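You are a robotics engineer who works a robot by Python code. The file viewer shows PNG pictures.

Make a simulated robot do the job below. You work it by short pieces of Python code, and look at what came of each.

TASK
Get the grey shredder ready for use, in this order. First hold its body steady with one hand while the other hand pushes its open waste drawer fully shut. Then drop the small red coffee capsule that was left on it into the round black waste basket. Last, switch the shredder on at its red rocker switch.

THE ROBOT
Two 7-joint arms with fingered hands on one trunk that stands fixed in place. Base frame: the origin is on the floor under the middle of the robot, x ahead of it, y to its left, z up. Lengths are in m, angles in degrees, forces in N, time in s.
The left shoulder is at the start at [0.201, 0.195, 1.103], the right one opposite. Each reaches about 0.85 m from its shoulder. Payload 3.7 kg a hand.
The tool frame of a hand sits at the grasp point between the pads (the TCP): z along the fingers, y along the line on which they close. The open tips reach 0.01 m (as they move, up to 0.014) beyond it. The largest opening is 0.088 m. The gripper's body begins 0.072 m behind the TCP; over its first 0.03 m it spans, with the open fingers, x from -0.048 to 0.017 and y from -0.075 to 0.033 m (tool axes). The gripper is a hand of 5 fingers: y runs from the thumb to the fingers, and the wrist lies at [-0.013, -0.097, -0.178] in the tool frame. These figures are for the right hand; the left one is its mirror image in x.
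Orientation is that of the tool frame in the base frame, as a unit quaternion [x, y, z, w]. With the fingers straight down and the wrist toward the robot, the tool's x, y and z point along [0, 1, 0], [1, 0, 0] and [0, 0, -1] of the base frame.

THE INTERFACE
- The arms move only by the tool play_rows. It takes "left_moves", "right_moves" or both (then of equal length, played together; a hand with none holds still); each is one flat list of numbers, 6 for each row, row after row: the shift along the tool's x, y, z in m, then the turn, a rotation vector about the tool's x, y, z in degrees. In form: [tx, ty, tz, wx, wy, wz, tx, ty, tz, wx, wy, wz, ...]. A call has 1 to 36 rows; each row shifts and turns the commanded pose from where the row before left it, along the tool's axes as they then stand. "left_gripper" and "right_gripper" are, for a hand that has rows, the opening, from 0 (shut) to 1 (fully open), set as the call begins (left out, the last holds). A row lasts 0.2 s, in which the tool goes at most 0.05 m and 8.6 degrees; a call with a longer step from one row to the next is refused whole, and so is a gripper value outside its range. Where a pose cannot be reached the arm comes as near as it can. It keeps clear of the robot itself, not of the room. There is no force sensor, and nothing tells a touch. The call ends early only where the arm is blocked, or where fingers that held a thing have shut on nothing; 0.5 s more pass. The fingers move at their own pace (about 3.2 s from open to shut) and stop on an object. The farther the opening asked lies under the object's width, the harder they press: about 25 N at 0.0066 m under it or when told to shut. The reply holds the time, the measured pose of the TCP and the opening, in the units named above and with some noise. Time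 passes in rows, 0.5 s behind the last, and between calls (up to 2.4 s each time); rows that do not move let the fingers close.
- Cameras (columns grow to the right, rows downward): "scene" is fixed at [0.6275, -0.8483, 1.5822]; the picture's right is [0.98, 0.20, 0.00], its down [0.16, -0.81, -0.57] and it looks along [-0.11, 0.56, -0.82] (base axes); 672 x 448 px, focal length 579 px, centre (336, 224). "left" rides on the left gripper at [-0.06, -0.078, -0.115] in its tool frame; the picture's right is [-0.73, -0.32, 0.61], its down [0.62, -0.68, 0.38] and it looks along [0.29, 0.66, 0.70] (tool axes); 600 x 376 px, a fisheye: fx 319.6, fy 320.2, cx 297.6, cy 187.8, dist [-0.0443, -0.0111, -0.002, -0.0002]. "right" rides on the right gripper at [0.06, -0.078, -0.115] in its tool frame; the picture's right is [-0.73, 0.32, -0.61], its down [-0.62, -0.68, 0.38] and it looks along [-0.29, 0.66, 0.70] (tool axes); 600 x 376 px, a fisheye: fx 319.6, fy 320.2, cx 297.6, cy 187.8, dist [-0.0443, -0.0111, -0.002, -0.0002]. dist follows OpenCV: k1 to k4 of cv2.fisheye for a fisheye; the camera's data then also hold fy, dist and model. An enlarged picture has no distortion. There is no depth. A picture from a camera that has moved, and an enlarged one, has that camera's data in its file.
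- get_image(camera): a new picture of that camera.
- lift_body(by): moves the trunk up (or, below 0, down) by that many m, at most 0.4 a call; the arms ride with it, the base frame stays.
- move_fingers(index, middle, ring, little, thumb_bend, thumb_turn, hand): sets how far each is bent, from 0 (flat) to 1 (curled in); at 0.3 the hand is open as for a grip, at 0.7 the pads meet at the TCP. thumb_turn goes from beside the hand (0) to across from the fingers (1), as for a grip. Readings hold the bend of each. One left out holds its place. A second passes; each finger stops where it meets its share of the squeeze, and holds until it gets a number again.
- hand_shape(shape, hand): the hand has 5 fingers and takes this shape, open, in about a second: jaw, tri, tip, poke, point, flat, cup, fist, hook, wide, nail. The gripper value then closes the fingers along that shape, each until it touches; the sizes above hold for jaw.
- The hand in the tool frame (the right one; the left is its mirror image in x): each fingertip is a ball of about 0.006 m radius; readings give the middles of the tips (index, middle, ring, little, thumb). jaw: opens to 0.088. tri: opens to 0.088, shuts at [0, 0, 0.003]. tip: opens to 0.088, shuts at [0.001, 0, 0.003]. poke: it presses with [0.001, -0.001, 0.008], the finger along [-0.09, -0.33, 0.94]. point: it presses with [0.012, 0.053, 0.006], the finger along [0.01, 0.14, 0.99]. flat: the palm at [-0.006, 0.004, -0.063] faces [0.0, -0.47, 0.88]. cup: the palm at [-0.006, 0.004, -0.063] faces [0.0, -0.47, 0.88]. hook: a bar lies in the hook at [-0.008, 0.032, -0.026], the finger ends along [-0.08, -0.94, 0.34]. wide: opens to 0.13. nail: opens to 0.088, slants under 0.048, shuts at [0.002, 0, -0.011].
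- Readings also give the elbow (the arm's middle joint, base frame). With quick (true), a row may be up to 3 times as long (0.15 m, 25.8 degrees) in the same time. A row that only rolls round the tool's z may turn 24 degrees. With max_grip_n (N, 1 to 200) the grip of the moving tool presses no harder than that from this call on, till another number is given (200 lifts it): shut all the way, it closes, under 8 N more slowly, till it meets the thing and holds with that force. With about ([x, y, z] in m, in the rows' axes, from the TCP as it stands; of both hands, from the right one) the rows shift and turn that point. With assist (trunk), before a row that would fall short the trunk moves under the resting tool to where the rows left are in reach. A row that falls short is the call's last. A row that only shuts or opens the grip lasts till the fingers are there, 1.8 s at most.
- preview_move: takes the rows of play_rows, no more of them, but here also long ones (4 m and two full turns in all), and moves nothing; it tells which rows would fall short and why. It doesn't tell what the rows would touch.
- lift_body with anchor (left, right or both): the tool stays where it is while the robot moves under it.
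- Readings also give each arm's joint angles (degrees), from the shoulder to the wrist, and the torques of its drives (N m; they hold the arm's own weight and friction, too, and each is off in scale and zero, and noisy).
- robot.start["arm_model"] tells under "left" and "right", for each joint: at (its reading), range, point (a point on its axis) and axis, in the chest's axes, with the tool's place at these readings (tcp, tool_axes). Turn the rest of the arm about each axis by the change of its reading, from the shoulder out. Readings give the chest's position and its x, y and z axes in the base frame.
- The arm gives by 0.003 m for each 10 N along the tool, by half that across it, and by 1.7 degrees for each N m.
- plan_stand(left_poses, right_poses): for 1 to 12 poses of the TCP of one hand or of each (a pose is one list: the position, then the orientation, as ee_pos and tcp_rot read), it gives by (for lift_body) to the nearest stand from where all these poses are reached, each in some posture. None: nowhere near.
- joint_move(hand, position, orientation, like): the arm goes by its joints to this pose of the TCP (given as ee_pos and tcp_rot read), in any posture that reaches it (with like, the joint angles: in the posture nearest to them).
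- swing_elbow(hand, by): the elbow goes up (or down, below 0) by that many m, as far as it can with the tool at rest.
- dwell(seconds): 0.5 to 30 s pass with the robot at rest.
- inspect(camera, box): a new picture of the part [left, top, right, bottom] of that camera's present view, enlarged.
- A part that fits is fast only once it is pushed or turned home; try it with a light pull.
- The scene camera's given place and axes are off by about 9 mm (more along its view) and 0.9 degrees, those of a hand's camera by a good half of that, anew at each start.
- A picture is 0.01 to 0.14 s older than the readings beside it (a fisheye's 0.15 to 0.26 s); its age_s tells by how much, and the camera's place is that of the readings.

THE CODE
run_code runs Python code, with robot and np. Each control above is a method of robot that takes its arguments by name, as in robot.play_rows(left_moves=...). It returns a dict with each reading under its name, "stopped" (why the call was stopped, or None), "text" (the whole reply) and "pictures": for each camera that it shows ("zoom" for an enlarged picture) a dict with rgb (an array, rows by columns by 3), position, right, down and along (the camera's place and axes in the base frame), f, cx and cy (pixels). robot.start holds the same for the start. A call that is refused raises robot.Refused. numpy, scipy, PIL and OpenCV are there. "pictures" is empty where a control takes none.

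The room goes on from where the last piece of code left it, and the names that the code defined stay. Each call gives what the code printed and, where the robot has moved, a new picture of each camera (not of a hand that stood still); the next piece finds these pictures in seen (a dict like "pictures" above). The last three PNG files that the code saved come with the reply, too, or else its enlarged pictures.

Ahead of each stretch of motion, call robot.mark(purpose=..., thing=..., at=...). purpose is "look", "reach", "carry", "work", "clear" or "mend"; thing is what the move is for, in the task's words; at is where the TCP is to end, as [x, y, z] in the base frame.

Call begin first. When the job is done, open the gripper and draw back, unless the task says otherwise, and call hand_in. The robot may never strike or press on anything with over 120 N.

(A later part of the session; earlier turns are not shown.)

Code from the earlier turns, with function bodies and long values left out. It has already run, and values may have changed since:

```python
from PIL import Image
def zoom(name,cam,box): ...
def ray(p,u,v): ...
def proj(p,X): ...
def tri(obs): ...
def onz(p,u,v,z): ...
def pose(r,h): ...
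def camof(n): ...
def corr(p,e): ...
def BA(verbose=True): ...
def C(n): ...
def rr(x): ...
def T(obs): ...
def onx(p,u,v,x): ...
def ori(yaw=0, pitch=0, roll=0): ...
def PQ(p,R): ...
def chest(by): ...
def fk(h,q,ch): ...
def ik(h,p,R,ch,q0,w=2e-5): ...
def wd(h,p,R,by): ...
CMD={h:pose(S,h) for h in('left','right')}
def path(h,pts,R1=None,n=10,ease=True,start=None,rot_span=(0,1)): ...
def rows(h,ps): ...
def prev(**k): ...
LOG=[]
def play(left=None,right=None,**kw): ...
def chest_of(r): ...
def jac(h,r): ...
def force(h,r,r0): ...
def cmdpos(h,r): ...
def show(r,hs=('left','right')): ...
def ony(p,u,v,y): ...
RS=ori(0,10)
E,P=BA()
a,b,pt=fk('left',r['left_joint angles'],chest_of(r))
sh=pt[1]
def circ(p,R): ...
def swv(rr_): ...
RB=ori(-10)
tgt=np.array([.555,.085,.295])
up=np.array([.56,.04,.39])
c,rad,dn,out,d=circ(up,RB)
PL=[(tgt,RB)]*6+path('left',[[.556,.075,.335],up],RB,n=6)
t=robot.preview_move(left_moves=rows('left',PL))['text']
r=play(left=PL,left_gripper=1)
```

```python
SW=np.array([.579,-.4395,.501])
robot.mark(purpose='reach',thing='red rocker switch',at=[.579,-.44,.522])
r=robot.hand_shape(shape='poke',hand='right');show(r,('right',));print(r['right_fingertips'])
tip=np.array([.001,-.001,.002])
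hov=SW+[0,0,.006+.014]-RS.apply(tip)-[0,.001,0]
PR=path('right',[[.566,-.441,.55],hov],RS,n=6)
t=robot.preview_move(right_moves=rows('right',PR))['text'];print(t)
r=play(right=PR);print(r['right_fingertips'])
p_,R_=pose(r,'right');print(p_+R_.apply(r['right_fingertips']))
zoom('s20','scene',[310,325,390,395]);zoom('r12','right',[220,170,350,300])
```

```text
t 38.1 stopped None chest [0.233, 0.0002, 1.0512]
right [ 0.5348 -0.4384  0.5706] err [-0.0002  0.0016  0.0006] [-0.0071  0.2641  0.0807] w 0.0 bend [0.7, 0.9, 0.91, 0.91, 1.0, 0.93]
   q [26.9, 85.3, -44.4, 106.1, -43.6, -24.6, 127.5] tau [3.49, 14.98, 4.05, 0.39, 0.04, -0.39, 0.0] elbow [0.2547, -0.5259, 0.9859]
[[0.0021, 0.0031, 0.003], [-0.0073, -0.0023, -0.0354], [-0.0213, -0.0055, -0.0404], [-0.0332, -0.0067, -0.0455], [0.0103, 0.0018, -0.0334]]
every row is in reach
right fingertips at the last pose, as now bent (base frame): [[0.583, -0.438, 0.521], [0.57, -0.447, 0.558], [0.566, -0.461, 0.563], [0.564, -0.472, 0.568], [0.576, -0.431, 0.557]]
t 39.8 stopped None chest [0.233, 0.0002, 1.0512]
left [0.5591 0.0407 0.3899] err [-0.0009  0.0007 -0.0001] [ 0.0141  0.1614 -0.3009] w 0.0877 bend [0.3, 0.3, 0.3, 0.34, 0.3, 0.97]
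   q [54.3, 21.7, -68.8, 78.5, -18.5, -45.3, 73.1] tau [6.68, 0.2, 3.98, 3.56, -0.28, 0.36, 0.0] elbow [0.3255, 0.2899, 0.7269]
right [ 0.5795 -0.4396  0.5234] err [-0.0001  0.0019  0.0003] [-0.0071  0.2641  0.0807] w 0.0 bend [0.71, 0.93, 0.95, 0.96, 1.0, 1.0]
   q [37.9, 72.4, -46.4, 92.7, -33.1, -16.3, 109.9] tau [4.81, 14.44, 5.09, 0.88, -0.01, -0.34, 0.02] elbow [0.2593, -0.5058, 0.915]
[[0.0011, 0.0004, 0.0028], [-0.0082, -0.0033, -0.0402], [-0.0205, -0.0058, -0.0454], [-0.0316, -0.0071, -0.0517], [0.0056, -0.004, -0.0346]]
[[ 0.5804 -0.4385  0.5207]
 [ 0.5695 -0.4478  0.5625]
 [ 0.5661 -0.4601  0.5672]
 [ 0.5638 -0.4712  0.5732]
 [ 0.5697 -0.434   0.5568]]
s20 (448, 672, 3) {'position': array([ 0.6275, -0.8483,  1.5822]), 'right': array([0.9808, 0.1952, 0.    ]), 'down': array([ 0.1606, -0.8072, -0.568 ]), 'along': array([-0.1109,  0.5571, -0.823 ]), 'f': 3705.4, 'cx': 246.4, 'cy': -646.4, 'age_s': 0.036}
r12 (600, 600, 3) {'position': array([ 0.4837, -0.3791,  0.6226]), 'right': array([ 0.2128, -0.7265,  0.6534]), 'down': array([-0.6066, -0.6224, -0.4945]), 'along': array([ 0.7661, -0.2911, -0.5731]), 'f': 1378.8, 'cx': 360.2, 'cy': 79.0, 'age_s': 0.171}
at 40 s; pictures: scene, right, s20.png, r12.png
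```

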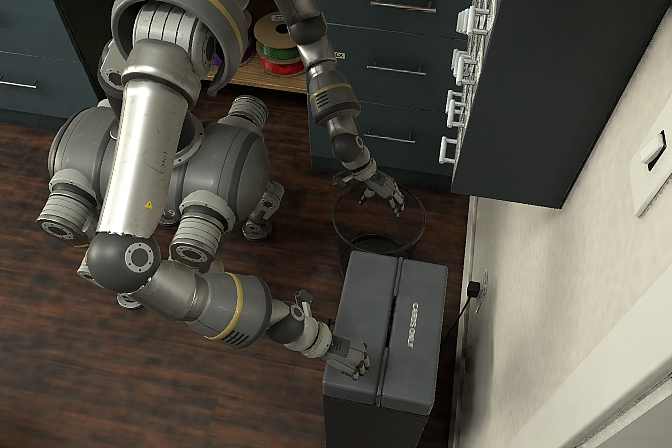

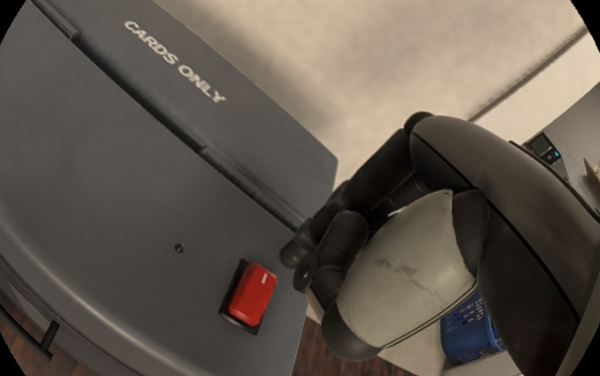

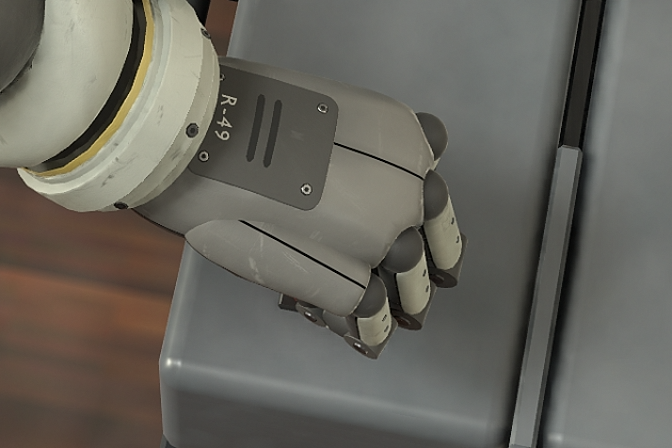

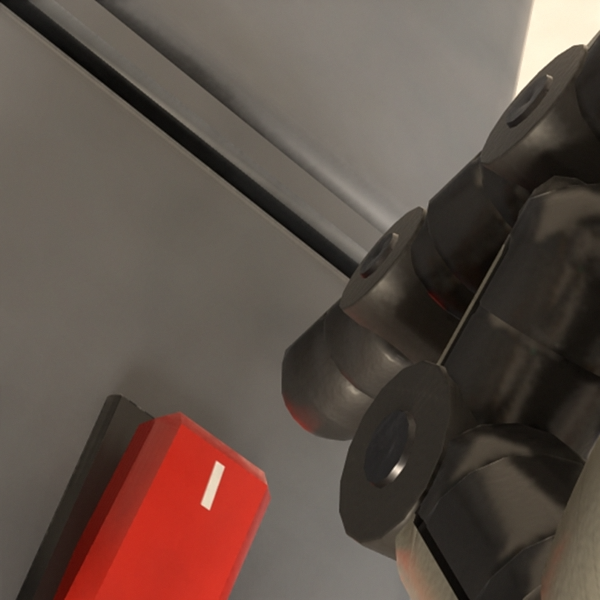

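```python
tp=p_+R_.apply(r['right_fingertips'][0])
print('tip',proj(C('r12'),tp),'below',proj(C('r12'),np.r_[tp[:2],.501]),'mark',proj(C('r12'),P['mark']))
print(onz(C('r12'),212,485,.501),onz(C('r12'),333,386,tp[2]),'end',onz(C('r12'),225,447,.502))
```

```text
tip [336.0915 424.6363] below [217.8391 488.9353] mark [214.3851 515.661 ]
[ 0.5804 -0.4377  0.501 ] [ 0.5841 -0.4369  0.5207] end [ 0.5846 -0.4371  0.502 ]
at 40 s; pictures: none, as the robot has not moved
```

```python
rh=r
robot.mark(purpose='work',thing='press the red rocker switch on',at=[float(v) for v in hov+[-.0027,-.0008,-.0195]])
r=play(right=[(hov+d,RS) for d in([-.0015,-.0005,-.005],[-.0027,-.0008,-.011],[-.0027,-.0008,-.015],[-.0027,-.0008,-.0175],[-.0027,-.0008,-.0195])])
print(r['right_fingertips'],force('right',r,rh))
zoom('r13','right',[170,180,330,320])
```

```text
t 41.2 stopped None chest [0.233, 0.0002, 1.0512]
left [0.5589 0.0407 0.3898] err [-0.0011  0.0007 -0.0002] [ 0.0141  0.1614 -0.3009] w 0.0877 bend [0.3, 0.3, 0.3, 0.34, 0.3, 0.97]
   q [54.3, 21.7, -68.8, 78.5, -18.5, -45.3, 73.1] tau [6.54, 0.44, 4.42, 4.09, -0.37, 0.22, -0.06] elbow [0.3217, 0.2928, 0.727]
right [ 0.5766 -0.4405  0.504 ] err [-0.0003  0.0018  0.0004] [-0.0071  0.2641  0.0807] w 0.0 bend [0.71, 0.93, 0.95, 0.96, 1.0, 1.0]
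   q [36.5, 68.8, -44.2, 88.9, -36.7, -14.5, 110.6] tau [4.81, 14.21, 5.3, 0.49, 0.03, -0.19, 0.0] elbow [0.2528, -0.4987, 0.8944]
[[0.0011, 0.0004, 0.0028], [-0.0082, -0.0033, -0.0402], [-0.0205, -0.0058, -0.0454], [-0.0316, -0.0071, -0.0517], [0.0056, -0.004, -0.0346]] [ 1.259  -0.3829 -1.7227]
r13 (600, 600, 3) {'position': array([ 0.4804, -0.3835,  0.6023]), 'right': array([ 0.2134, -0.7277,  0.6519]), 'down': array([-0.6069, -0.6216, -0.4952]), 'along': array([ 0.7656, -0.29  , -0.5742]), 'f': 1055.8, 'cx': 484.7, 'cy': 62.8, 'age_s': 0.151}
at 41 s; pictures: scene, right, r13.png
```

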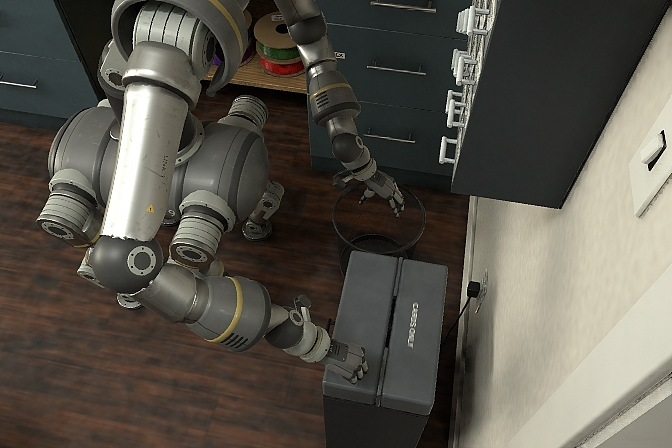

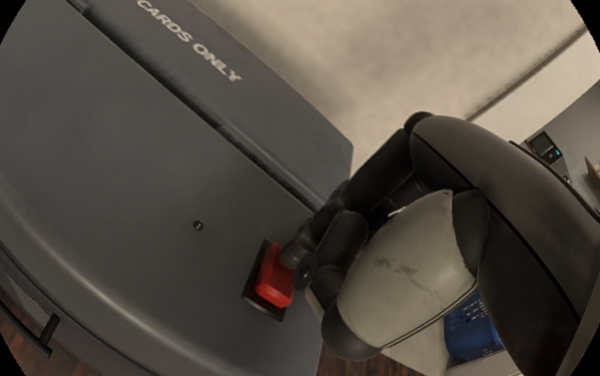

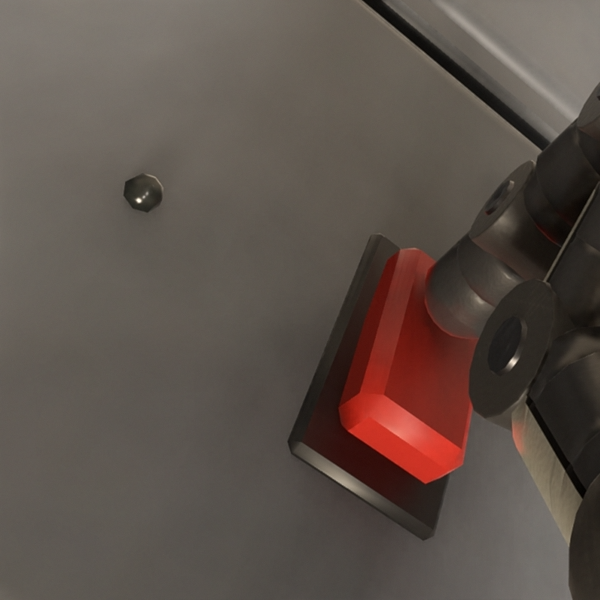

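```python
def tilt(n,frame,a,b):
    f=[onz(C(n),u,v,.493) for u,v in frame];y=np.mean([q[1] for q in f])-.0055
    A=ony(C(n),*a,y);Bq=ony(C(n),*b,y);print(n,f,A,Bq,np.degrees(np.arctan2(Bq[2]-A[2],Bq[0]-A[0])))
tilt('r8',[(281,385),(395,175)],(351,368),(452,192))
tilt('r13',[(292,442),(376,235)],(381,396),(417,250))
zoom('r14','right',[170,180,330,320])
```

```text
r8 [array([ 0.5532, -0.4281,  0.493 ]), array([ 0.5851, -0.4284,  0.493 ])] [ 0.5584 -0.4337  0.4951] [ 0.5827 -0.4337  0.4999] 11.240190797409419
r13 [array([ 0.5548, -0.4292,  0.493 ]), array([ 0.5867, -0.4293,  0.493 ])] [ 0.5621 -0.4347  0.4992] [ 0.5868 -0.4347  0.4954] -8.823963041548469
r14 (600, 600, 3) {'position': array([ 0.4804, -0.3835,  0.6023]), 'right': array([ 0.2134, -0.7277,  0.6519]), 'down': array([-0.6069, -0.6216, -0.4952]), 'along': array([ 0.7656, -0.29  , -0.5742]), 'f': 1055.8, 'cx': 484.7, 'cy': 62.8, 'age_s': 0.151}
at 41 s; pictures: r14.png
```

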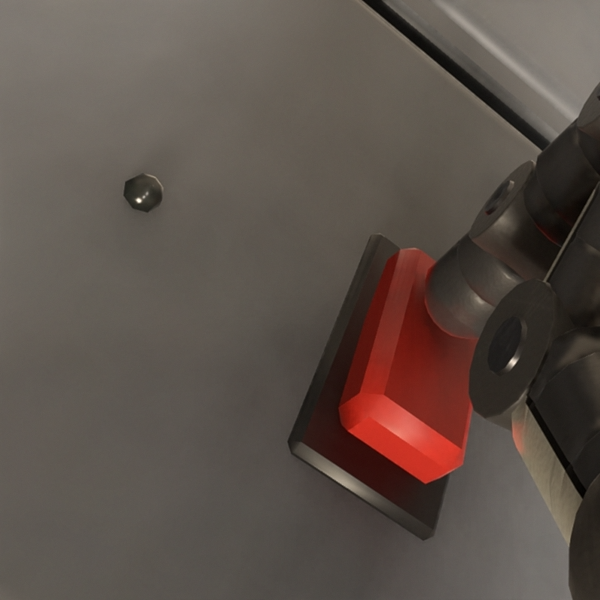

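```python
p0=CMD['right'][0]
r=play(right=[(p0+[0,0,-.001],RS),(p0+[0,0,-.002],RS)])
print(r['right_fingertips'],force('right',r,rh))
zoom('r15','right',[170,180,330,320])
back=np.array([.52,-.44,.60])
PR=path('right',[[.574,-.442,.535],back],RS,n=7)
print(robot.preview_move(right_moves=rows('right',PR))['text'])
robot.mark(purpose='clear',thing='red rocker switch',at=[float(v) for v in back])
r=play(right=PR)
zoom('s21','scene',[320,330,400,400])
uv=proj(corr(robot.get_image(camera='right')['pictures']['right'],E['right']),[.57,-.425,.493]);print(uv)
zoom('r16','right',[int(uv[0]-45),int(uv[1]-45),int(uv[0]+45),int(uv[1]+45)])
```

```text
t 41.7 stopped None chest [0.2329, 0.0004, 1.0513]
left [0.5591 0.0407 0.39  ] err [-0.0009  0.0007  0.    ] [ 0.0141  0.1614 -0.3009] w 0.0877 bend [0.3, 0.3, 0.3, 0.34, 0.3, 0.97]
   q [54.3, 21.7, -68.8, 78.5, -18.5, -45.3, 73.2] tau [6.74, 0.3, 4.66, 3.7, -0.34, 0.32, 0.01] elbow [0.3217, 0.2928, 0.727]
right [ 0.577  -0.4408  0.5036] err [0.0001 0.0015 0.002 ] [-0.0071  0.1026  0.0807] w 0.0 bend [0.71, 0.93, 0.95, 0.96, 1.0, 1.0]
   q [36.3, 68.5, -43.8, 88.6, -37.1, -14.3, 110.7] tau [2.73, 13.75, 3.83, -0.56, 0.16, -0.18, -0.03] elbow [0.2521, -0.4944, 0.8958]
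[[0.0011, 0.0004, 0.0028], [-0.0082, -0.0033, -0.0402], [-0.0205, -0.0058, -0.0454], [-0.0316, -0.0071, -0.0517], [0.0056, -0.004, -0.0346]] [-0.2182 -1.3913 -5.3183]
r15 (600, 600, 3) {'position': array([ 0.4798, -0.3814,  0.6016]), 'right': array([ 0.2132, -0.7256,  0.6543]), 'down': array([-0.6054, -0.6238, -0.4945]), 'along': array([ 0.7669, -0.2907, -0.5722]), 'f': 1055.8, 'cx': 484.7, 'cy': 62.8, 'age_s': 0.166}
every row is in reach
right fingertips at the last pose, as now bent (base frame): [[0.52, -0.437, 0.598], [0.51, -0.447, 0.64], [0.506, -0.46, 0.645], [0.504, -0.47, 0.65], [0.511, -0.434, 0.635]]
t 43.6 stopped None chest [0.2331, 0.0001, 1.0511]
left [0.5589 0.0407 0.3897] err [-0.0011  0.0007 -0.0003] [ 0.0141  0.1614 -0.3009] w 0.0877 bend [0.3, 0.3, 0.3, 0.34, 0.3, 0.97]
   q [54.3, 21.7, -68.8, 78.5, -18.5, -45.3, 73.1] tau [7.21, 0.34, 4.43, 4.5, -0.35, 0.19, -0.07] elbow [0.3217, 0.2928, 0.727]
right [ 0.5211 -0.4383  0.6001] err [0.0011 0.0017 0.0001] [-0.0071  0.2641  0.0807] w 0.0 bend [0.71, 0.93, 0.95, 0.96, 1.0, 1.0]
   q [19.7, 93.4, -41.4, 112.4, -46.9, -29.4, 135.7] tau [4.43, 13.66, 3.96, -0.14, 0.08, -0.35, -0.03] elbow [0.2675, -0.5294, 1.0311]
s21 (448, 672, 3) {'position': array([ 0.6275, -0.8483,  1.5822]), 'right': array([0.9808, 0.1952, 0.    ]), 'down': array([ 0.1606, -0.8072, -0.568 ]), 'along': array([-0.1109,  0.5571, -0.823 ]), 'f': 3705.4, 'cx': 182.4, 'cy': -678.4, 'age_s': 0.044}
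[206.0451 250.6984]
r16 (600, 600, 3) {'position': array([ 0.424, -0.379,  0.699]), 'right': array([ 0.2152, -0.7256,  0.6536]), 'down': array([-0.6045, -0.6246, -0.4945]), 'along': array([ 0.767 , -0.2887, -0.573 ]), 'f': 1783.5, 'cx': 861.9, 'cy': -86.2, 'age_s': 0.178}
at 44 s; pictures: scene, right, r15.png, s21.png, r16.png
```

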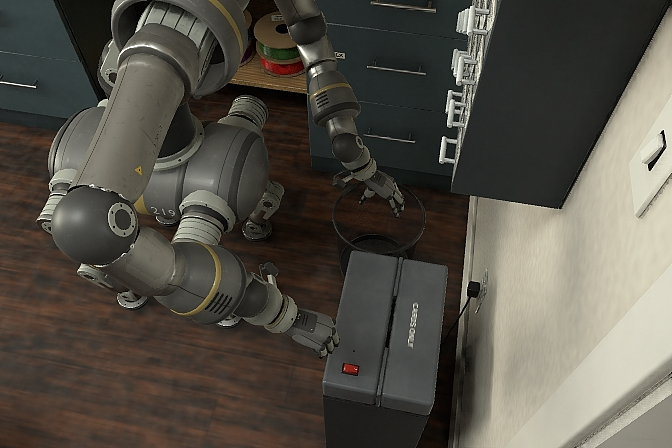

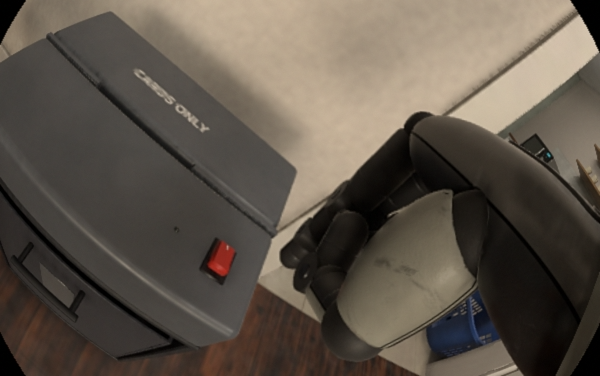

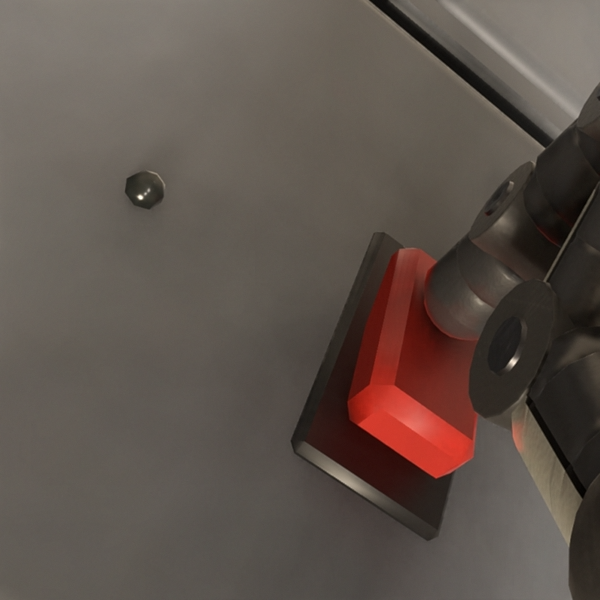

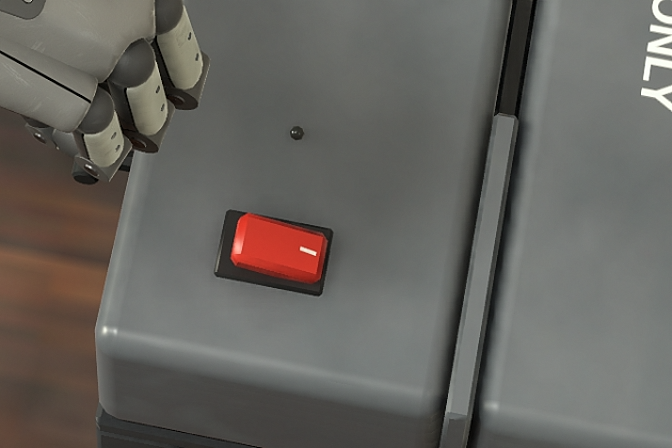

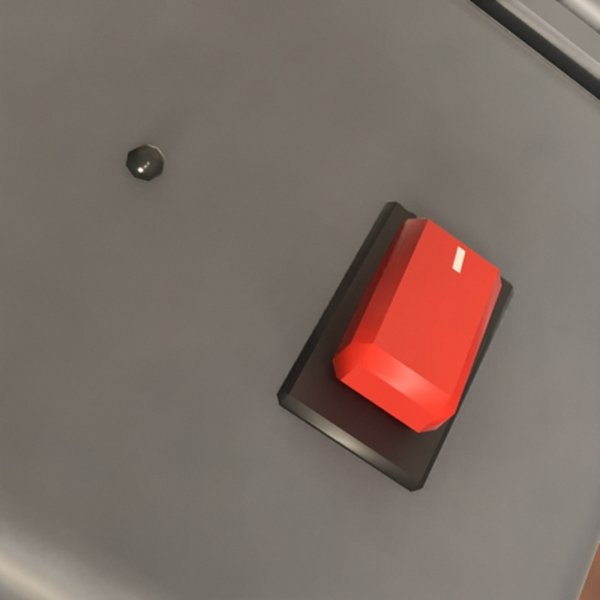

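```python
tilt('r16',[(280,398),(392,202)],(371,345),(430,219))
print('drawer inner back corner at start',onz(C('r4'),322,130,.013),ony(C('r4'),322,130,-.179),onz(C('r1'),269,359,.013))
zoom('r17','right',[0,200,190,376]);zoom('l16','left',[260,0,460,170]);zoom('l17','left',[480,60,600,240])
```

```text
r16 [array([ 0.5531, -0.4273,  0.493 ]), array([ 0.5857, -0.4274,  0.493 ])] [ 0.5628 -0.4328  0.4981] [ 0.5863 -0.4328  0.4941] -9.667738086910877
drawer inner back corner at start [ 0.5588 -0.1786  0.013 ] [ 0.5581 -0.179   0.0149] [ 0.5579 -0.1776  0.013 ]
r17 (600, 600, 3) {'position': array([ 0.424, -0.379,  0.699]), 'right': array([ 0.2152, -0.7256,  0.6536]), 'down': array([-0.6045, -0.6246, -0.4945]), 'along': array([ 0.767 , -0.2887, -0.573 ]), 'f': 285.1, 'cx': 611.1, 'cy': -11.5, 'age_s': 0.178}
l16 (600, 600, 3) {'position': array([ 0.4717, -0.0032,  0.5052]), 'right': array([-0.4503, -0.6586, -0.6027]), 'down': array([-0.5614,  0.7339, -0.3824]), 'along': array([ 0.6942,  0.1662, -0.7002]), 'f': 735.9, 'cx': 100.8, 'cy': 608.5, 'age_s': 0.216}
l17 (600, 600, 3) {'position': array([ 0.4717, -0.0032,  0.5052]), 'right': array([-0.4503, -0.6586, -0.6027]), 'down': array([-0.5614,  0.7339, -0.3824]), 'along': array([ 0.6942,  0.1662, -0.7002]), 'f': 499.4, 'cx': -329.8, 'cy': 426.4, 'age_s': 0.216}
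at 44 s; pictures: r17.png, l16.png, l17.png
```

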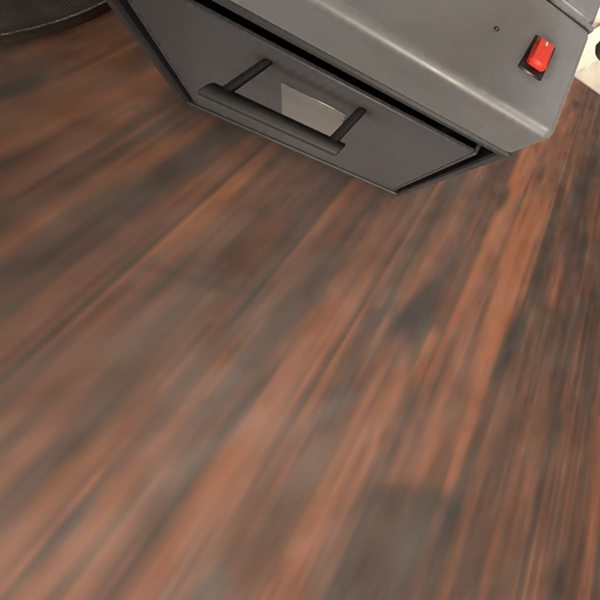

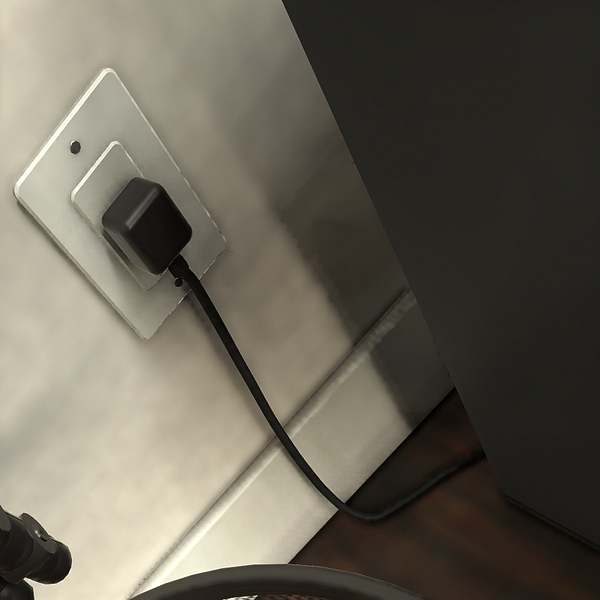

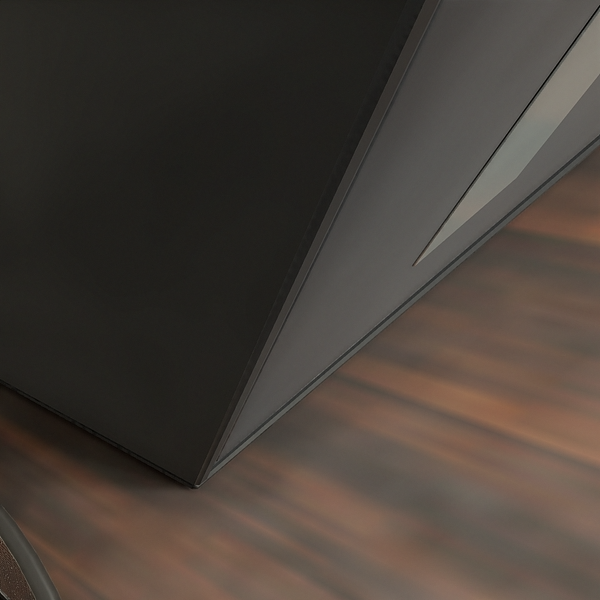

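```python
robot.mark(purpose='clear',thing='shredder',at=[float(v) for v in back])
r=robot.hand_shape(shape='jaw',hand='right');show(r)
zoom('r18','right',[161,205,251,295]);zoom('l18','left',[330,190,530,376])
Image.fromarray(robot.get_image(camera='scene')['pictures']['scene']['rgb']).resize((1344,896),Image.LANCZOS).save('sc.png')
print('drawer corner',onz(C('r17'),478,152,.3735),'frame',ony(C('r17'),505,156,-.473))
```

```text
t 44.5 stopped None chest [0.2331, 0.0002, 1.0512]
left [0.5591 0.0406 0.3899] err [-0.0009  0.0006 -0.0001] [ 0.0141  0.1614 -0.3009] w 0.0877 bend [0.3, 0.3, 0.3, 0.34, 0.3, 0.97]
   q [54.3, 21.7, -68.8, 78.5, -18.5, -45.3, 73.1] tau [7.38, 1.14, 4.27, 4.57, -0.31, 0.24, -0.01] elbow [0.3217, 0.2928, 0.727]
right [ 0.521  -0.4382  0.6002] err [0.001  0.0018 0.0002] [-0.0071  0.2641  0.0807] w 0.0763 bend [0.34, 0.36, 0.37, 0.45, 0.36, 0.98]
   q [19.7, 93.5, -41.5, 112.4, -46.8, -29.4, 135.7] tau [3.98, 13.9, 4.18, -0.14, -0.01, -0.57, 0.06] elbow [0.2675, -0.5294, 1.0311]
r18 (600, 600, 3) {'position': array([ 0.424 , -0.3789,  0.6992]), 'right': array([ 0.2155, -0.7255,  0.6535]), 'down': array([-0.6045, -0.6247, -0.4943]), 'along': array([ 0.7669, -0.2886, -0.5732]), 'f': 1783.5, 'cx': 861.9, 'cy': -86.2, 'age_s': 0.169}
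l18 (600, 600, 3) {'position': array([ 0.4718, -0.0032,  0.5053]), 'right': array([-0.4502, -0.6587, -0.6027]), 'down': array([-0.5613,  0.7338, -0.3827]), 'along': array([ 0.6944,  0.1661, -0.7001]), 'f': 553.1, 'cx': -56.5, 'cy': 32.7, 'age_s': 0.207}
drawer corner [ 0.5246 -0.4635  0.3735] frame [ 0.5178 -0.473   0.423 ]
at 45 s; pictures: scene, right, r18.png, l18.png, sc.png
```

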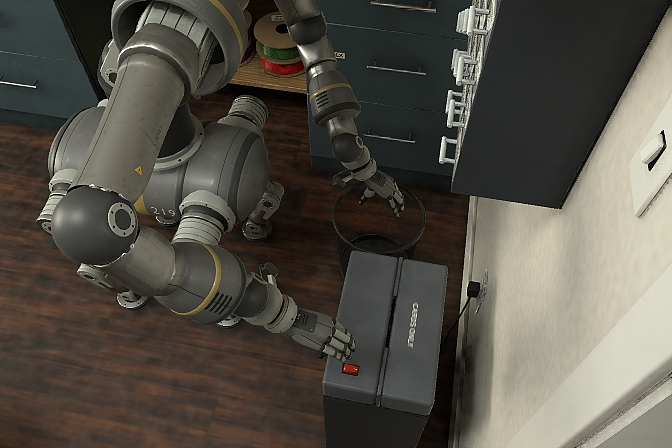

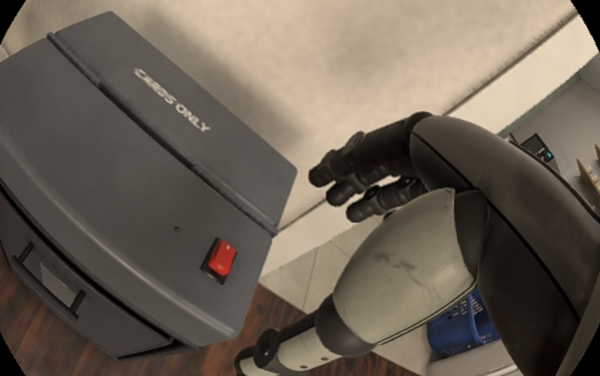

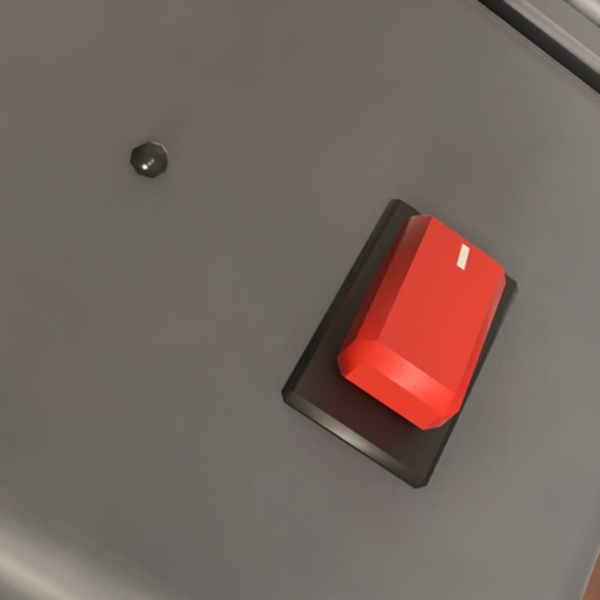

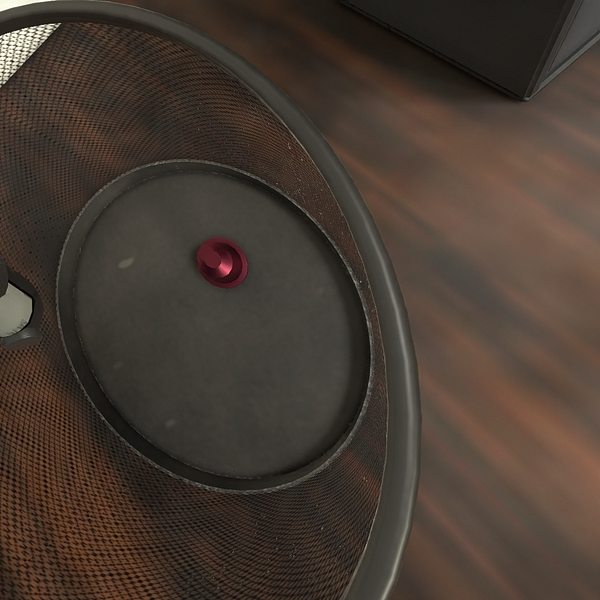

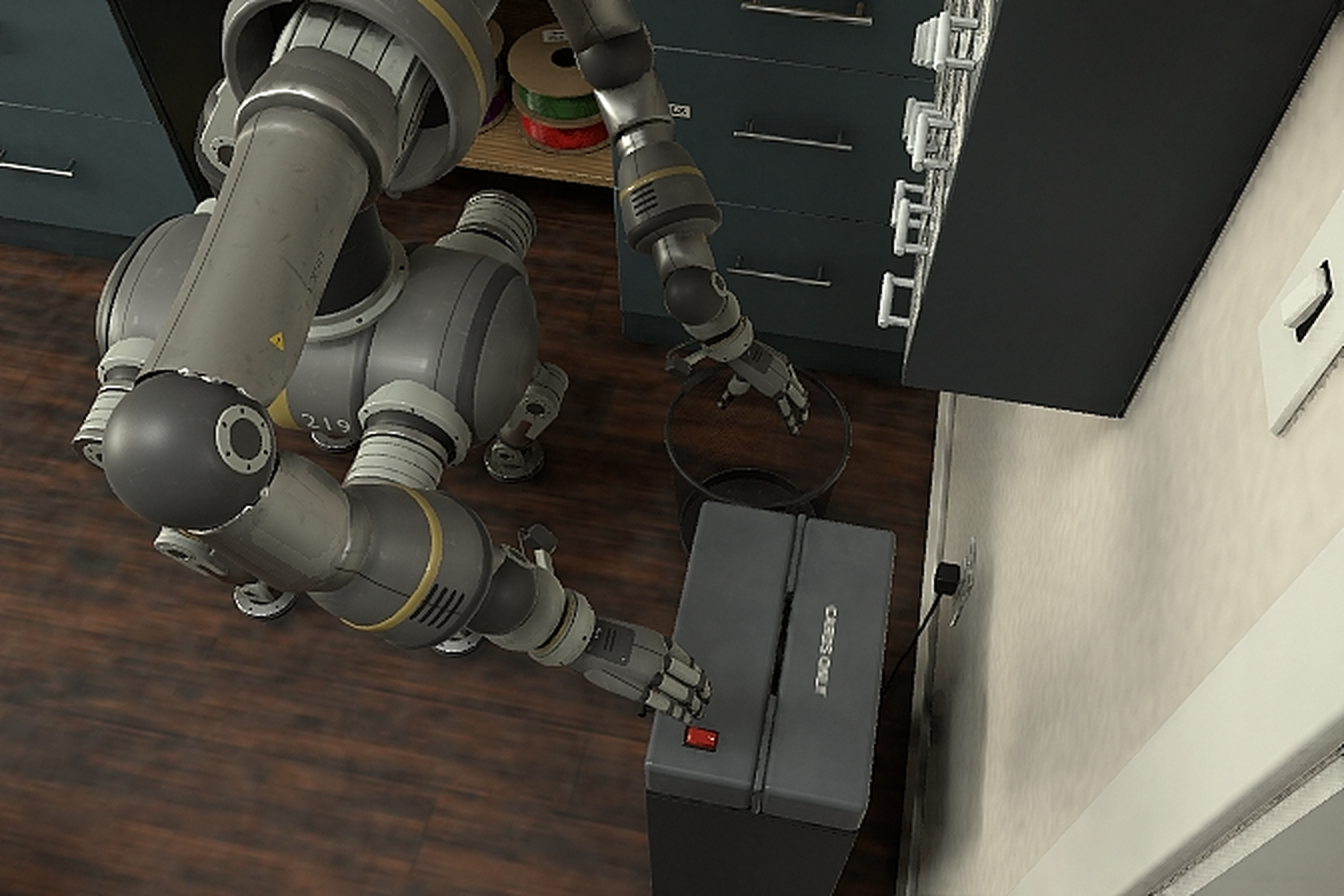

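Request:
hand_in()

```text
Handed in.
```

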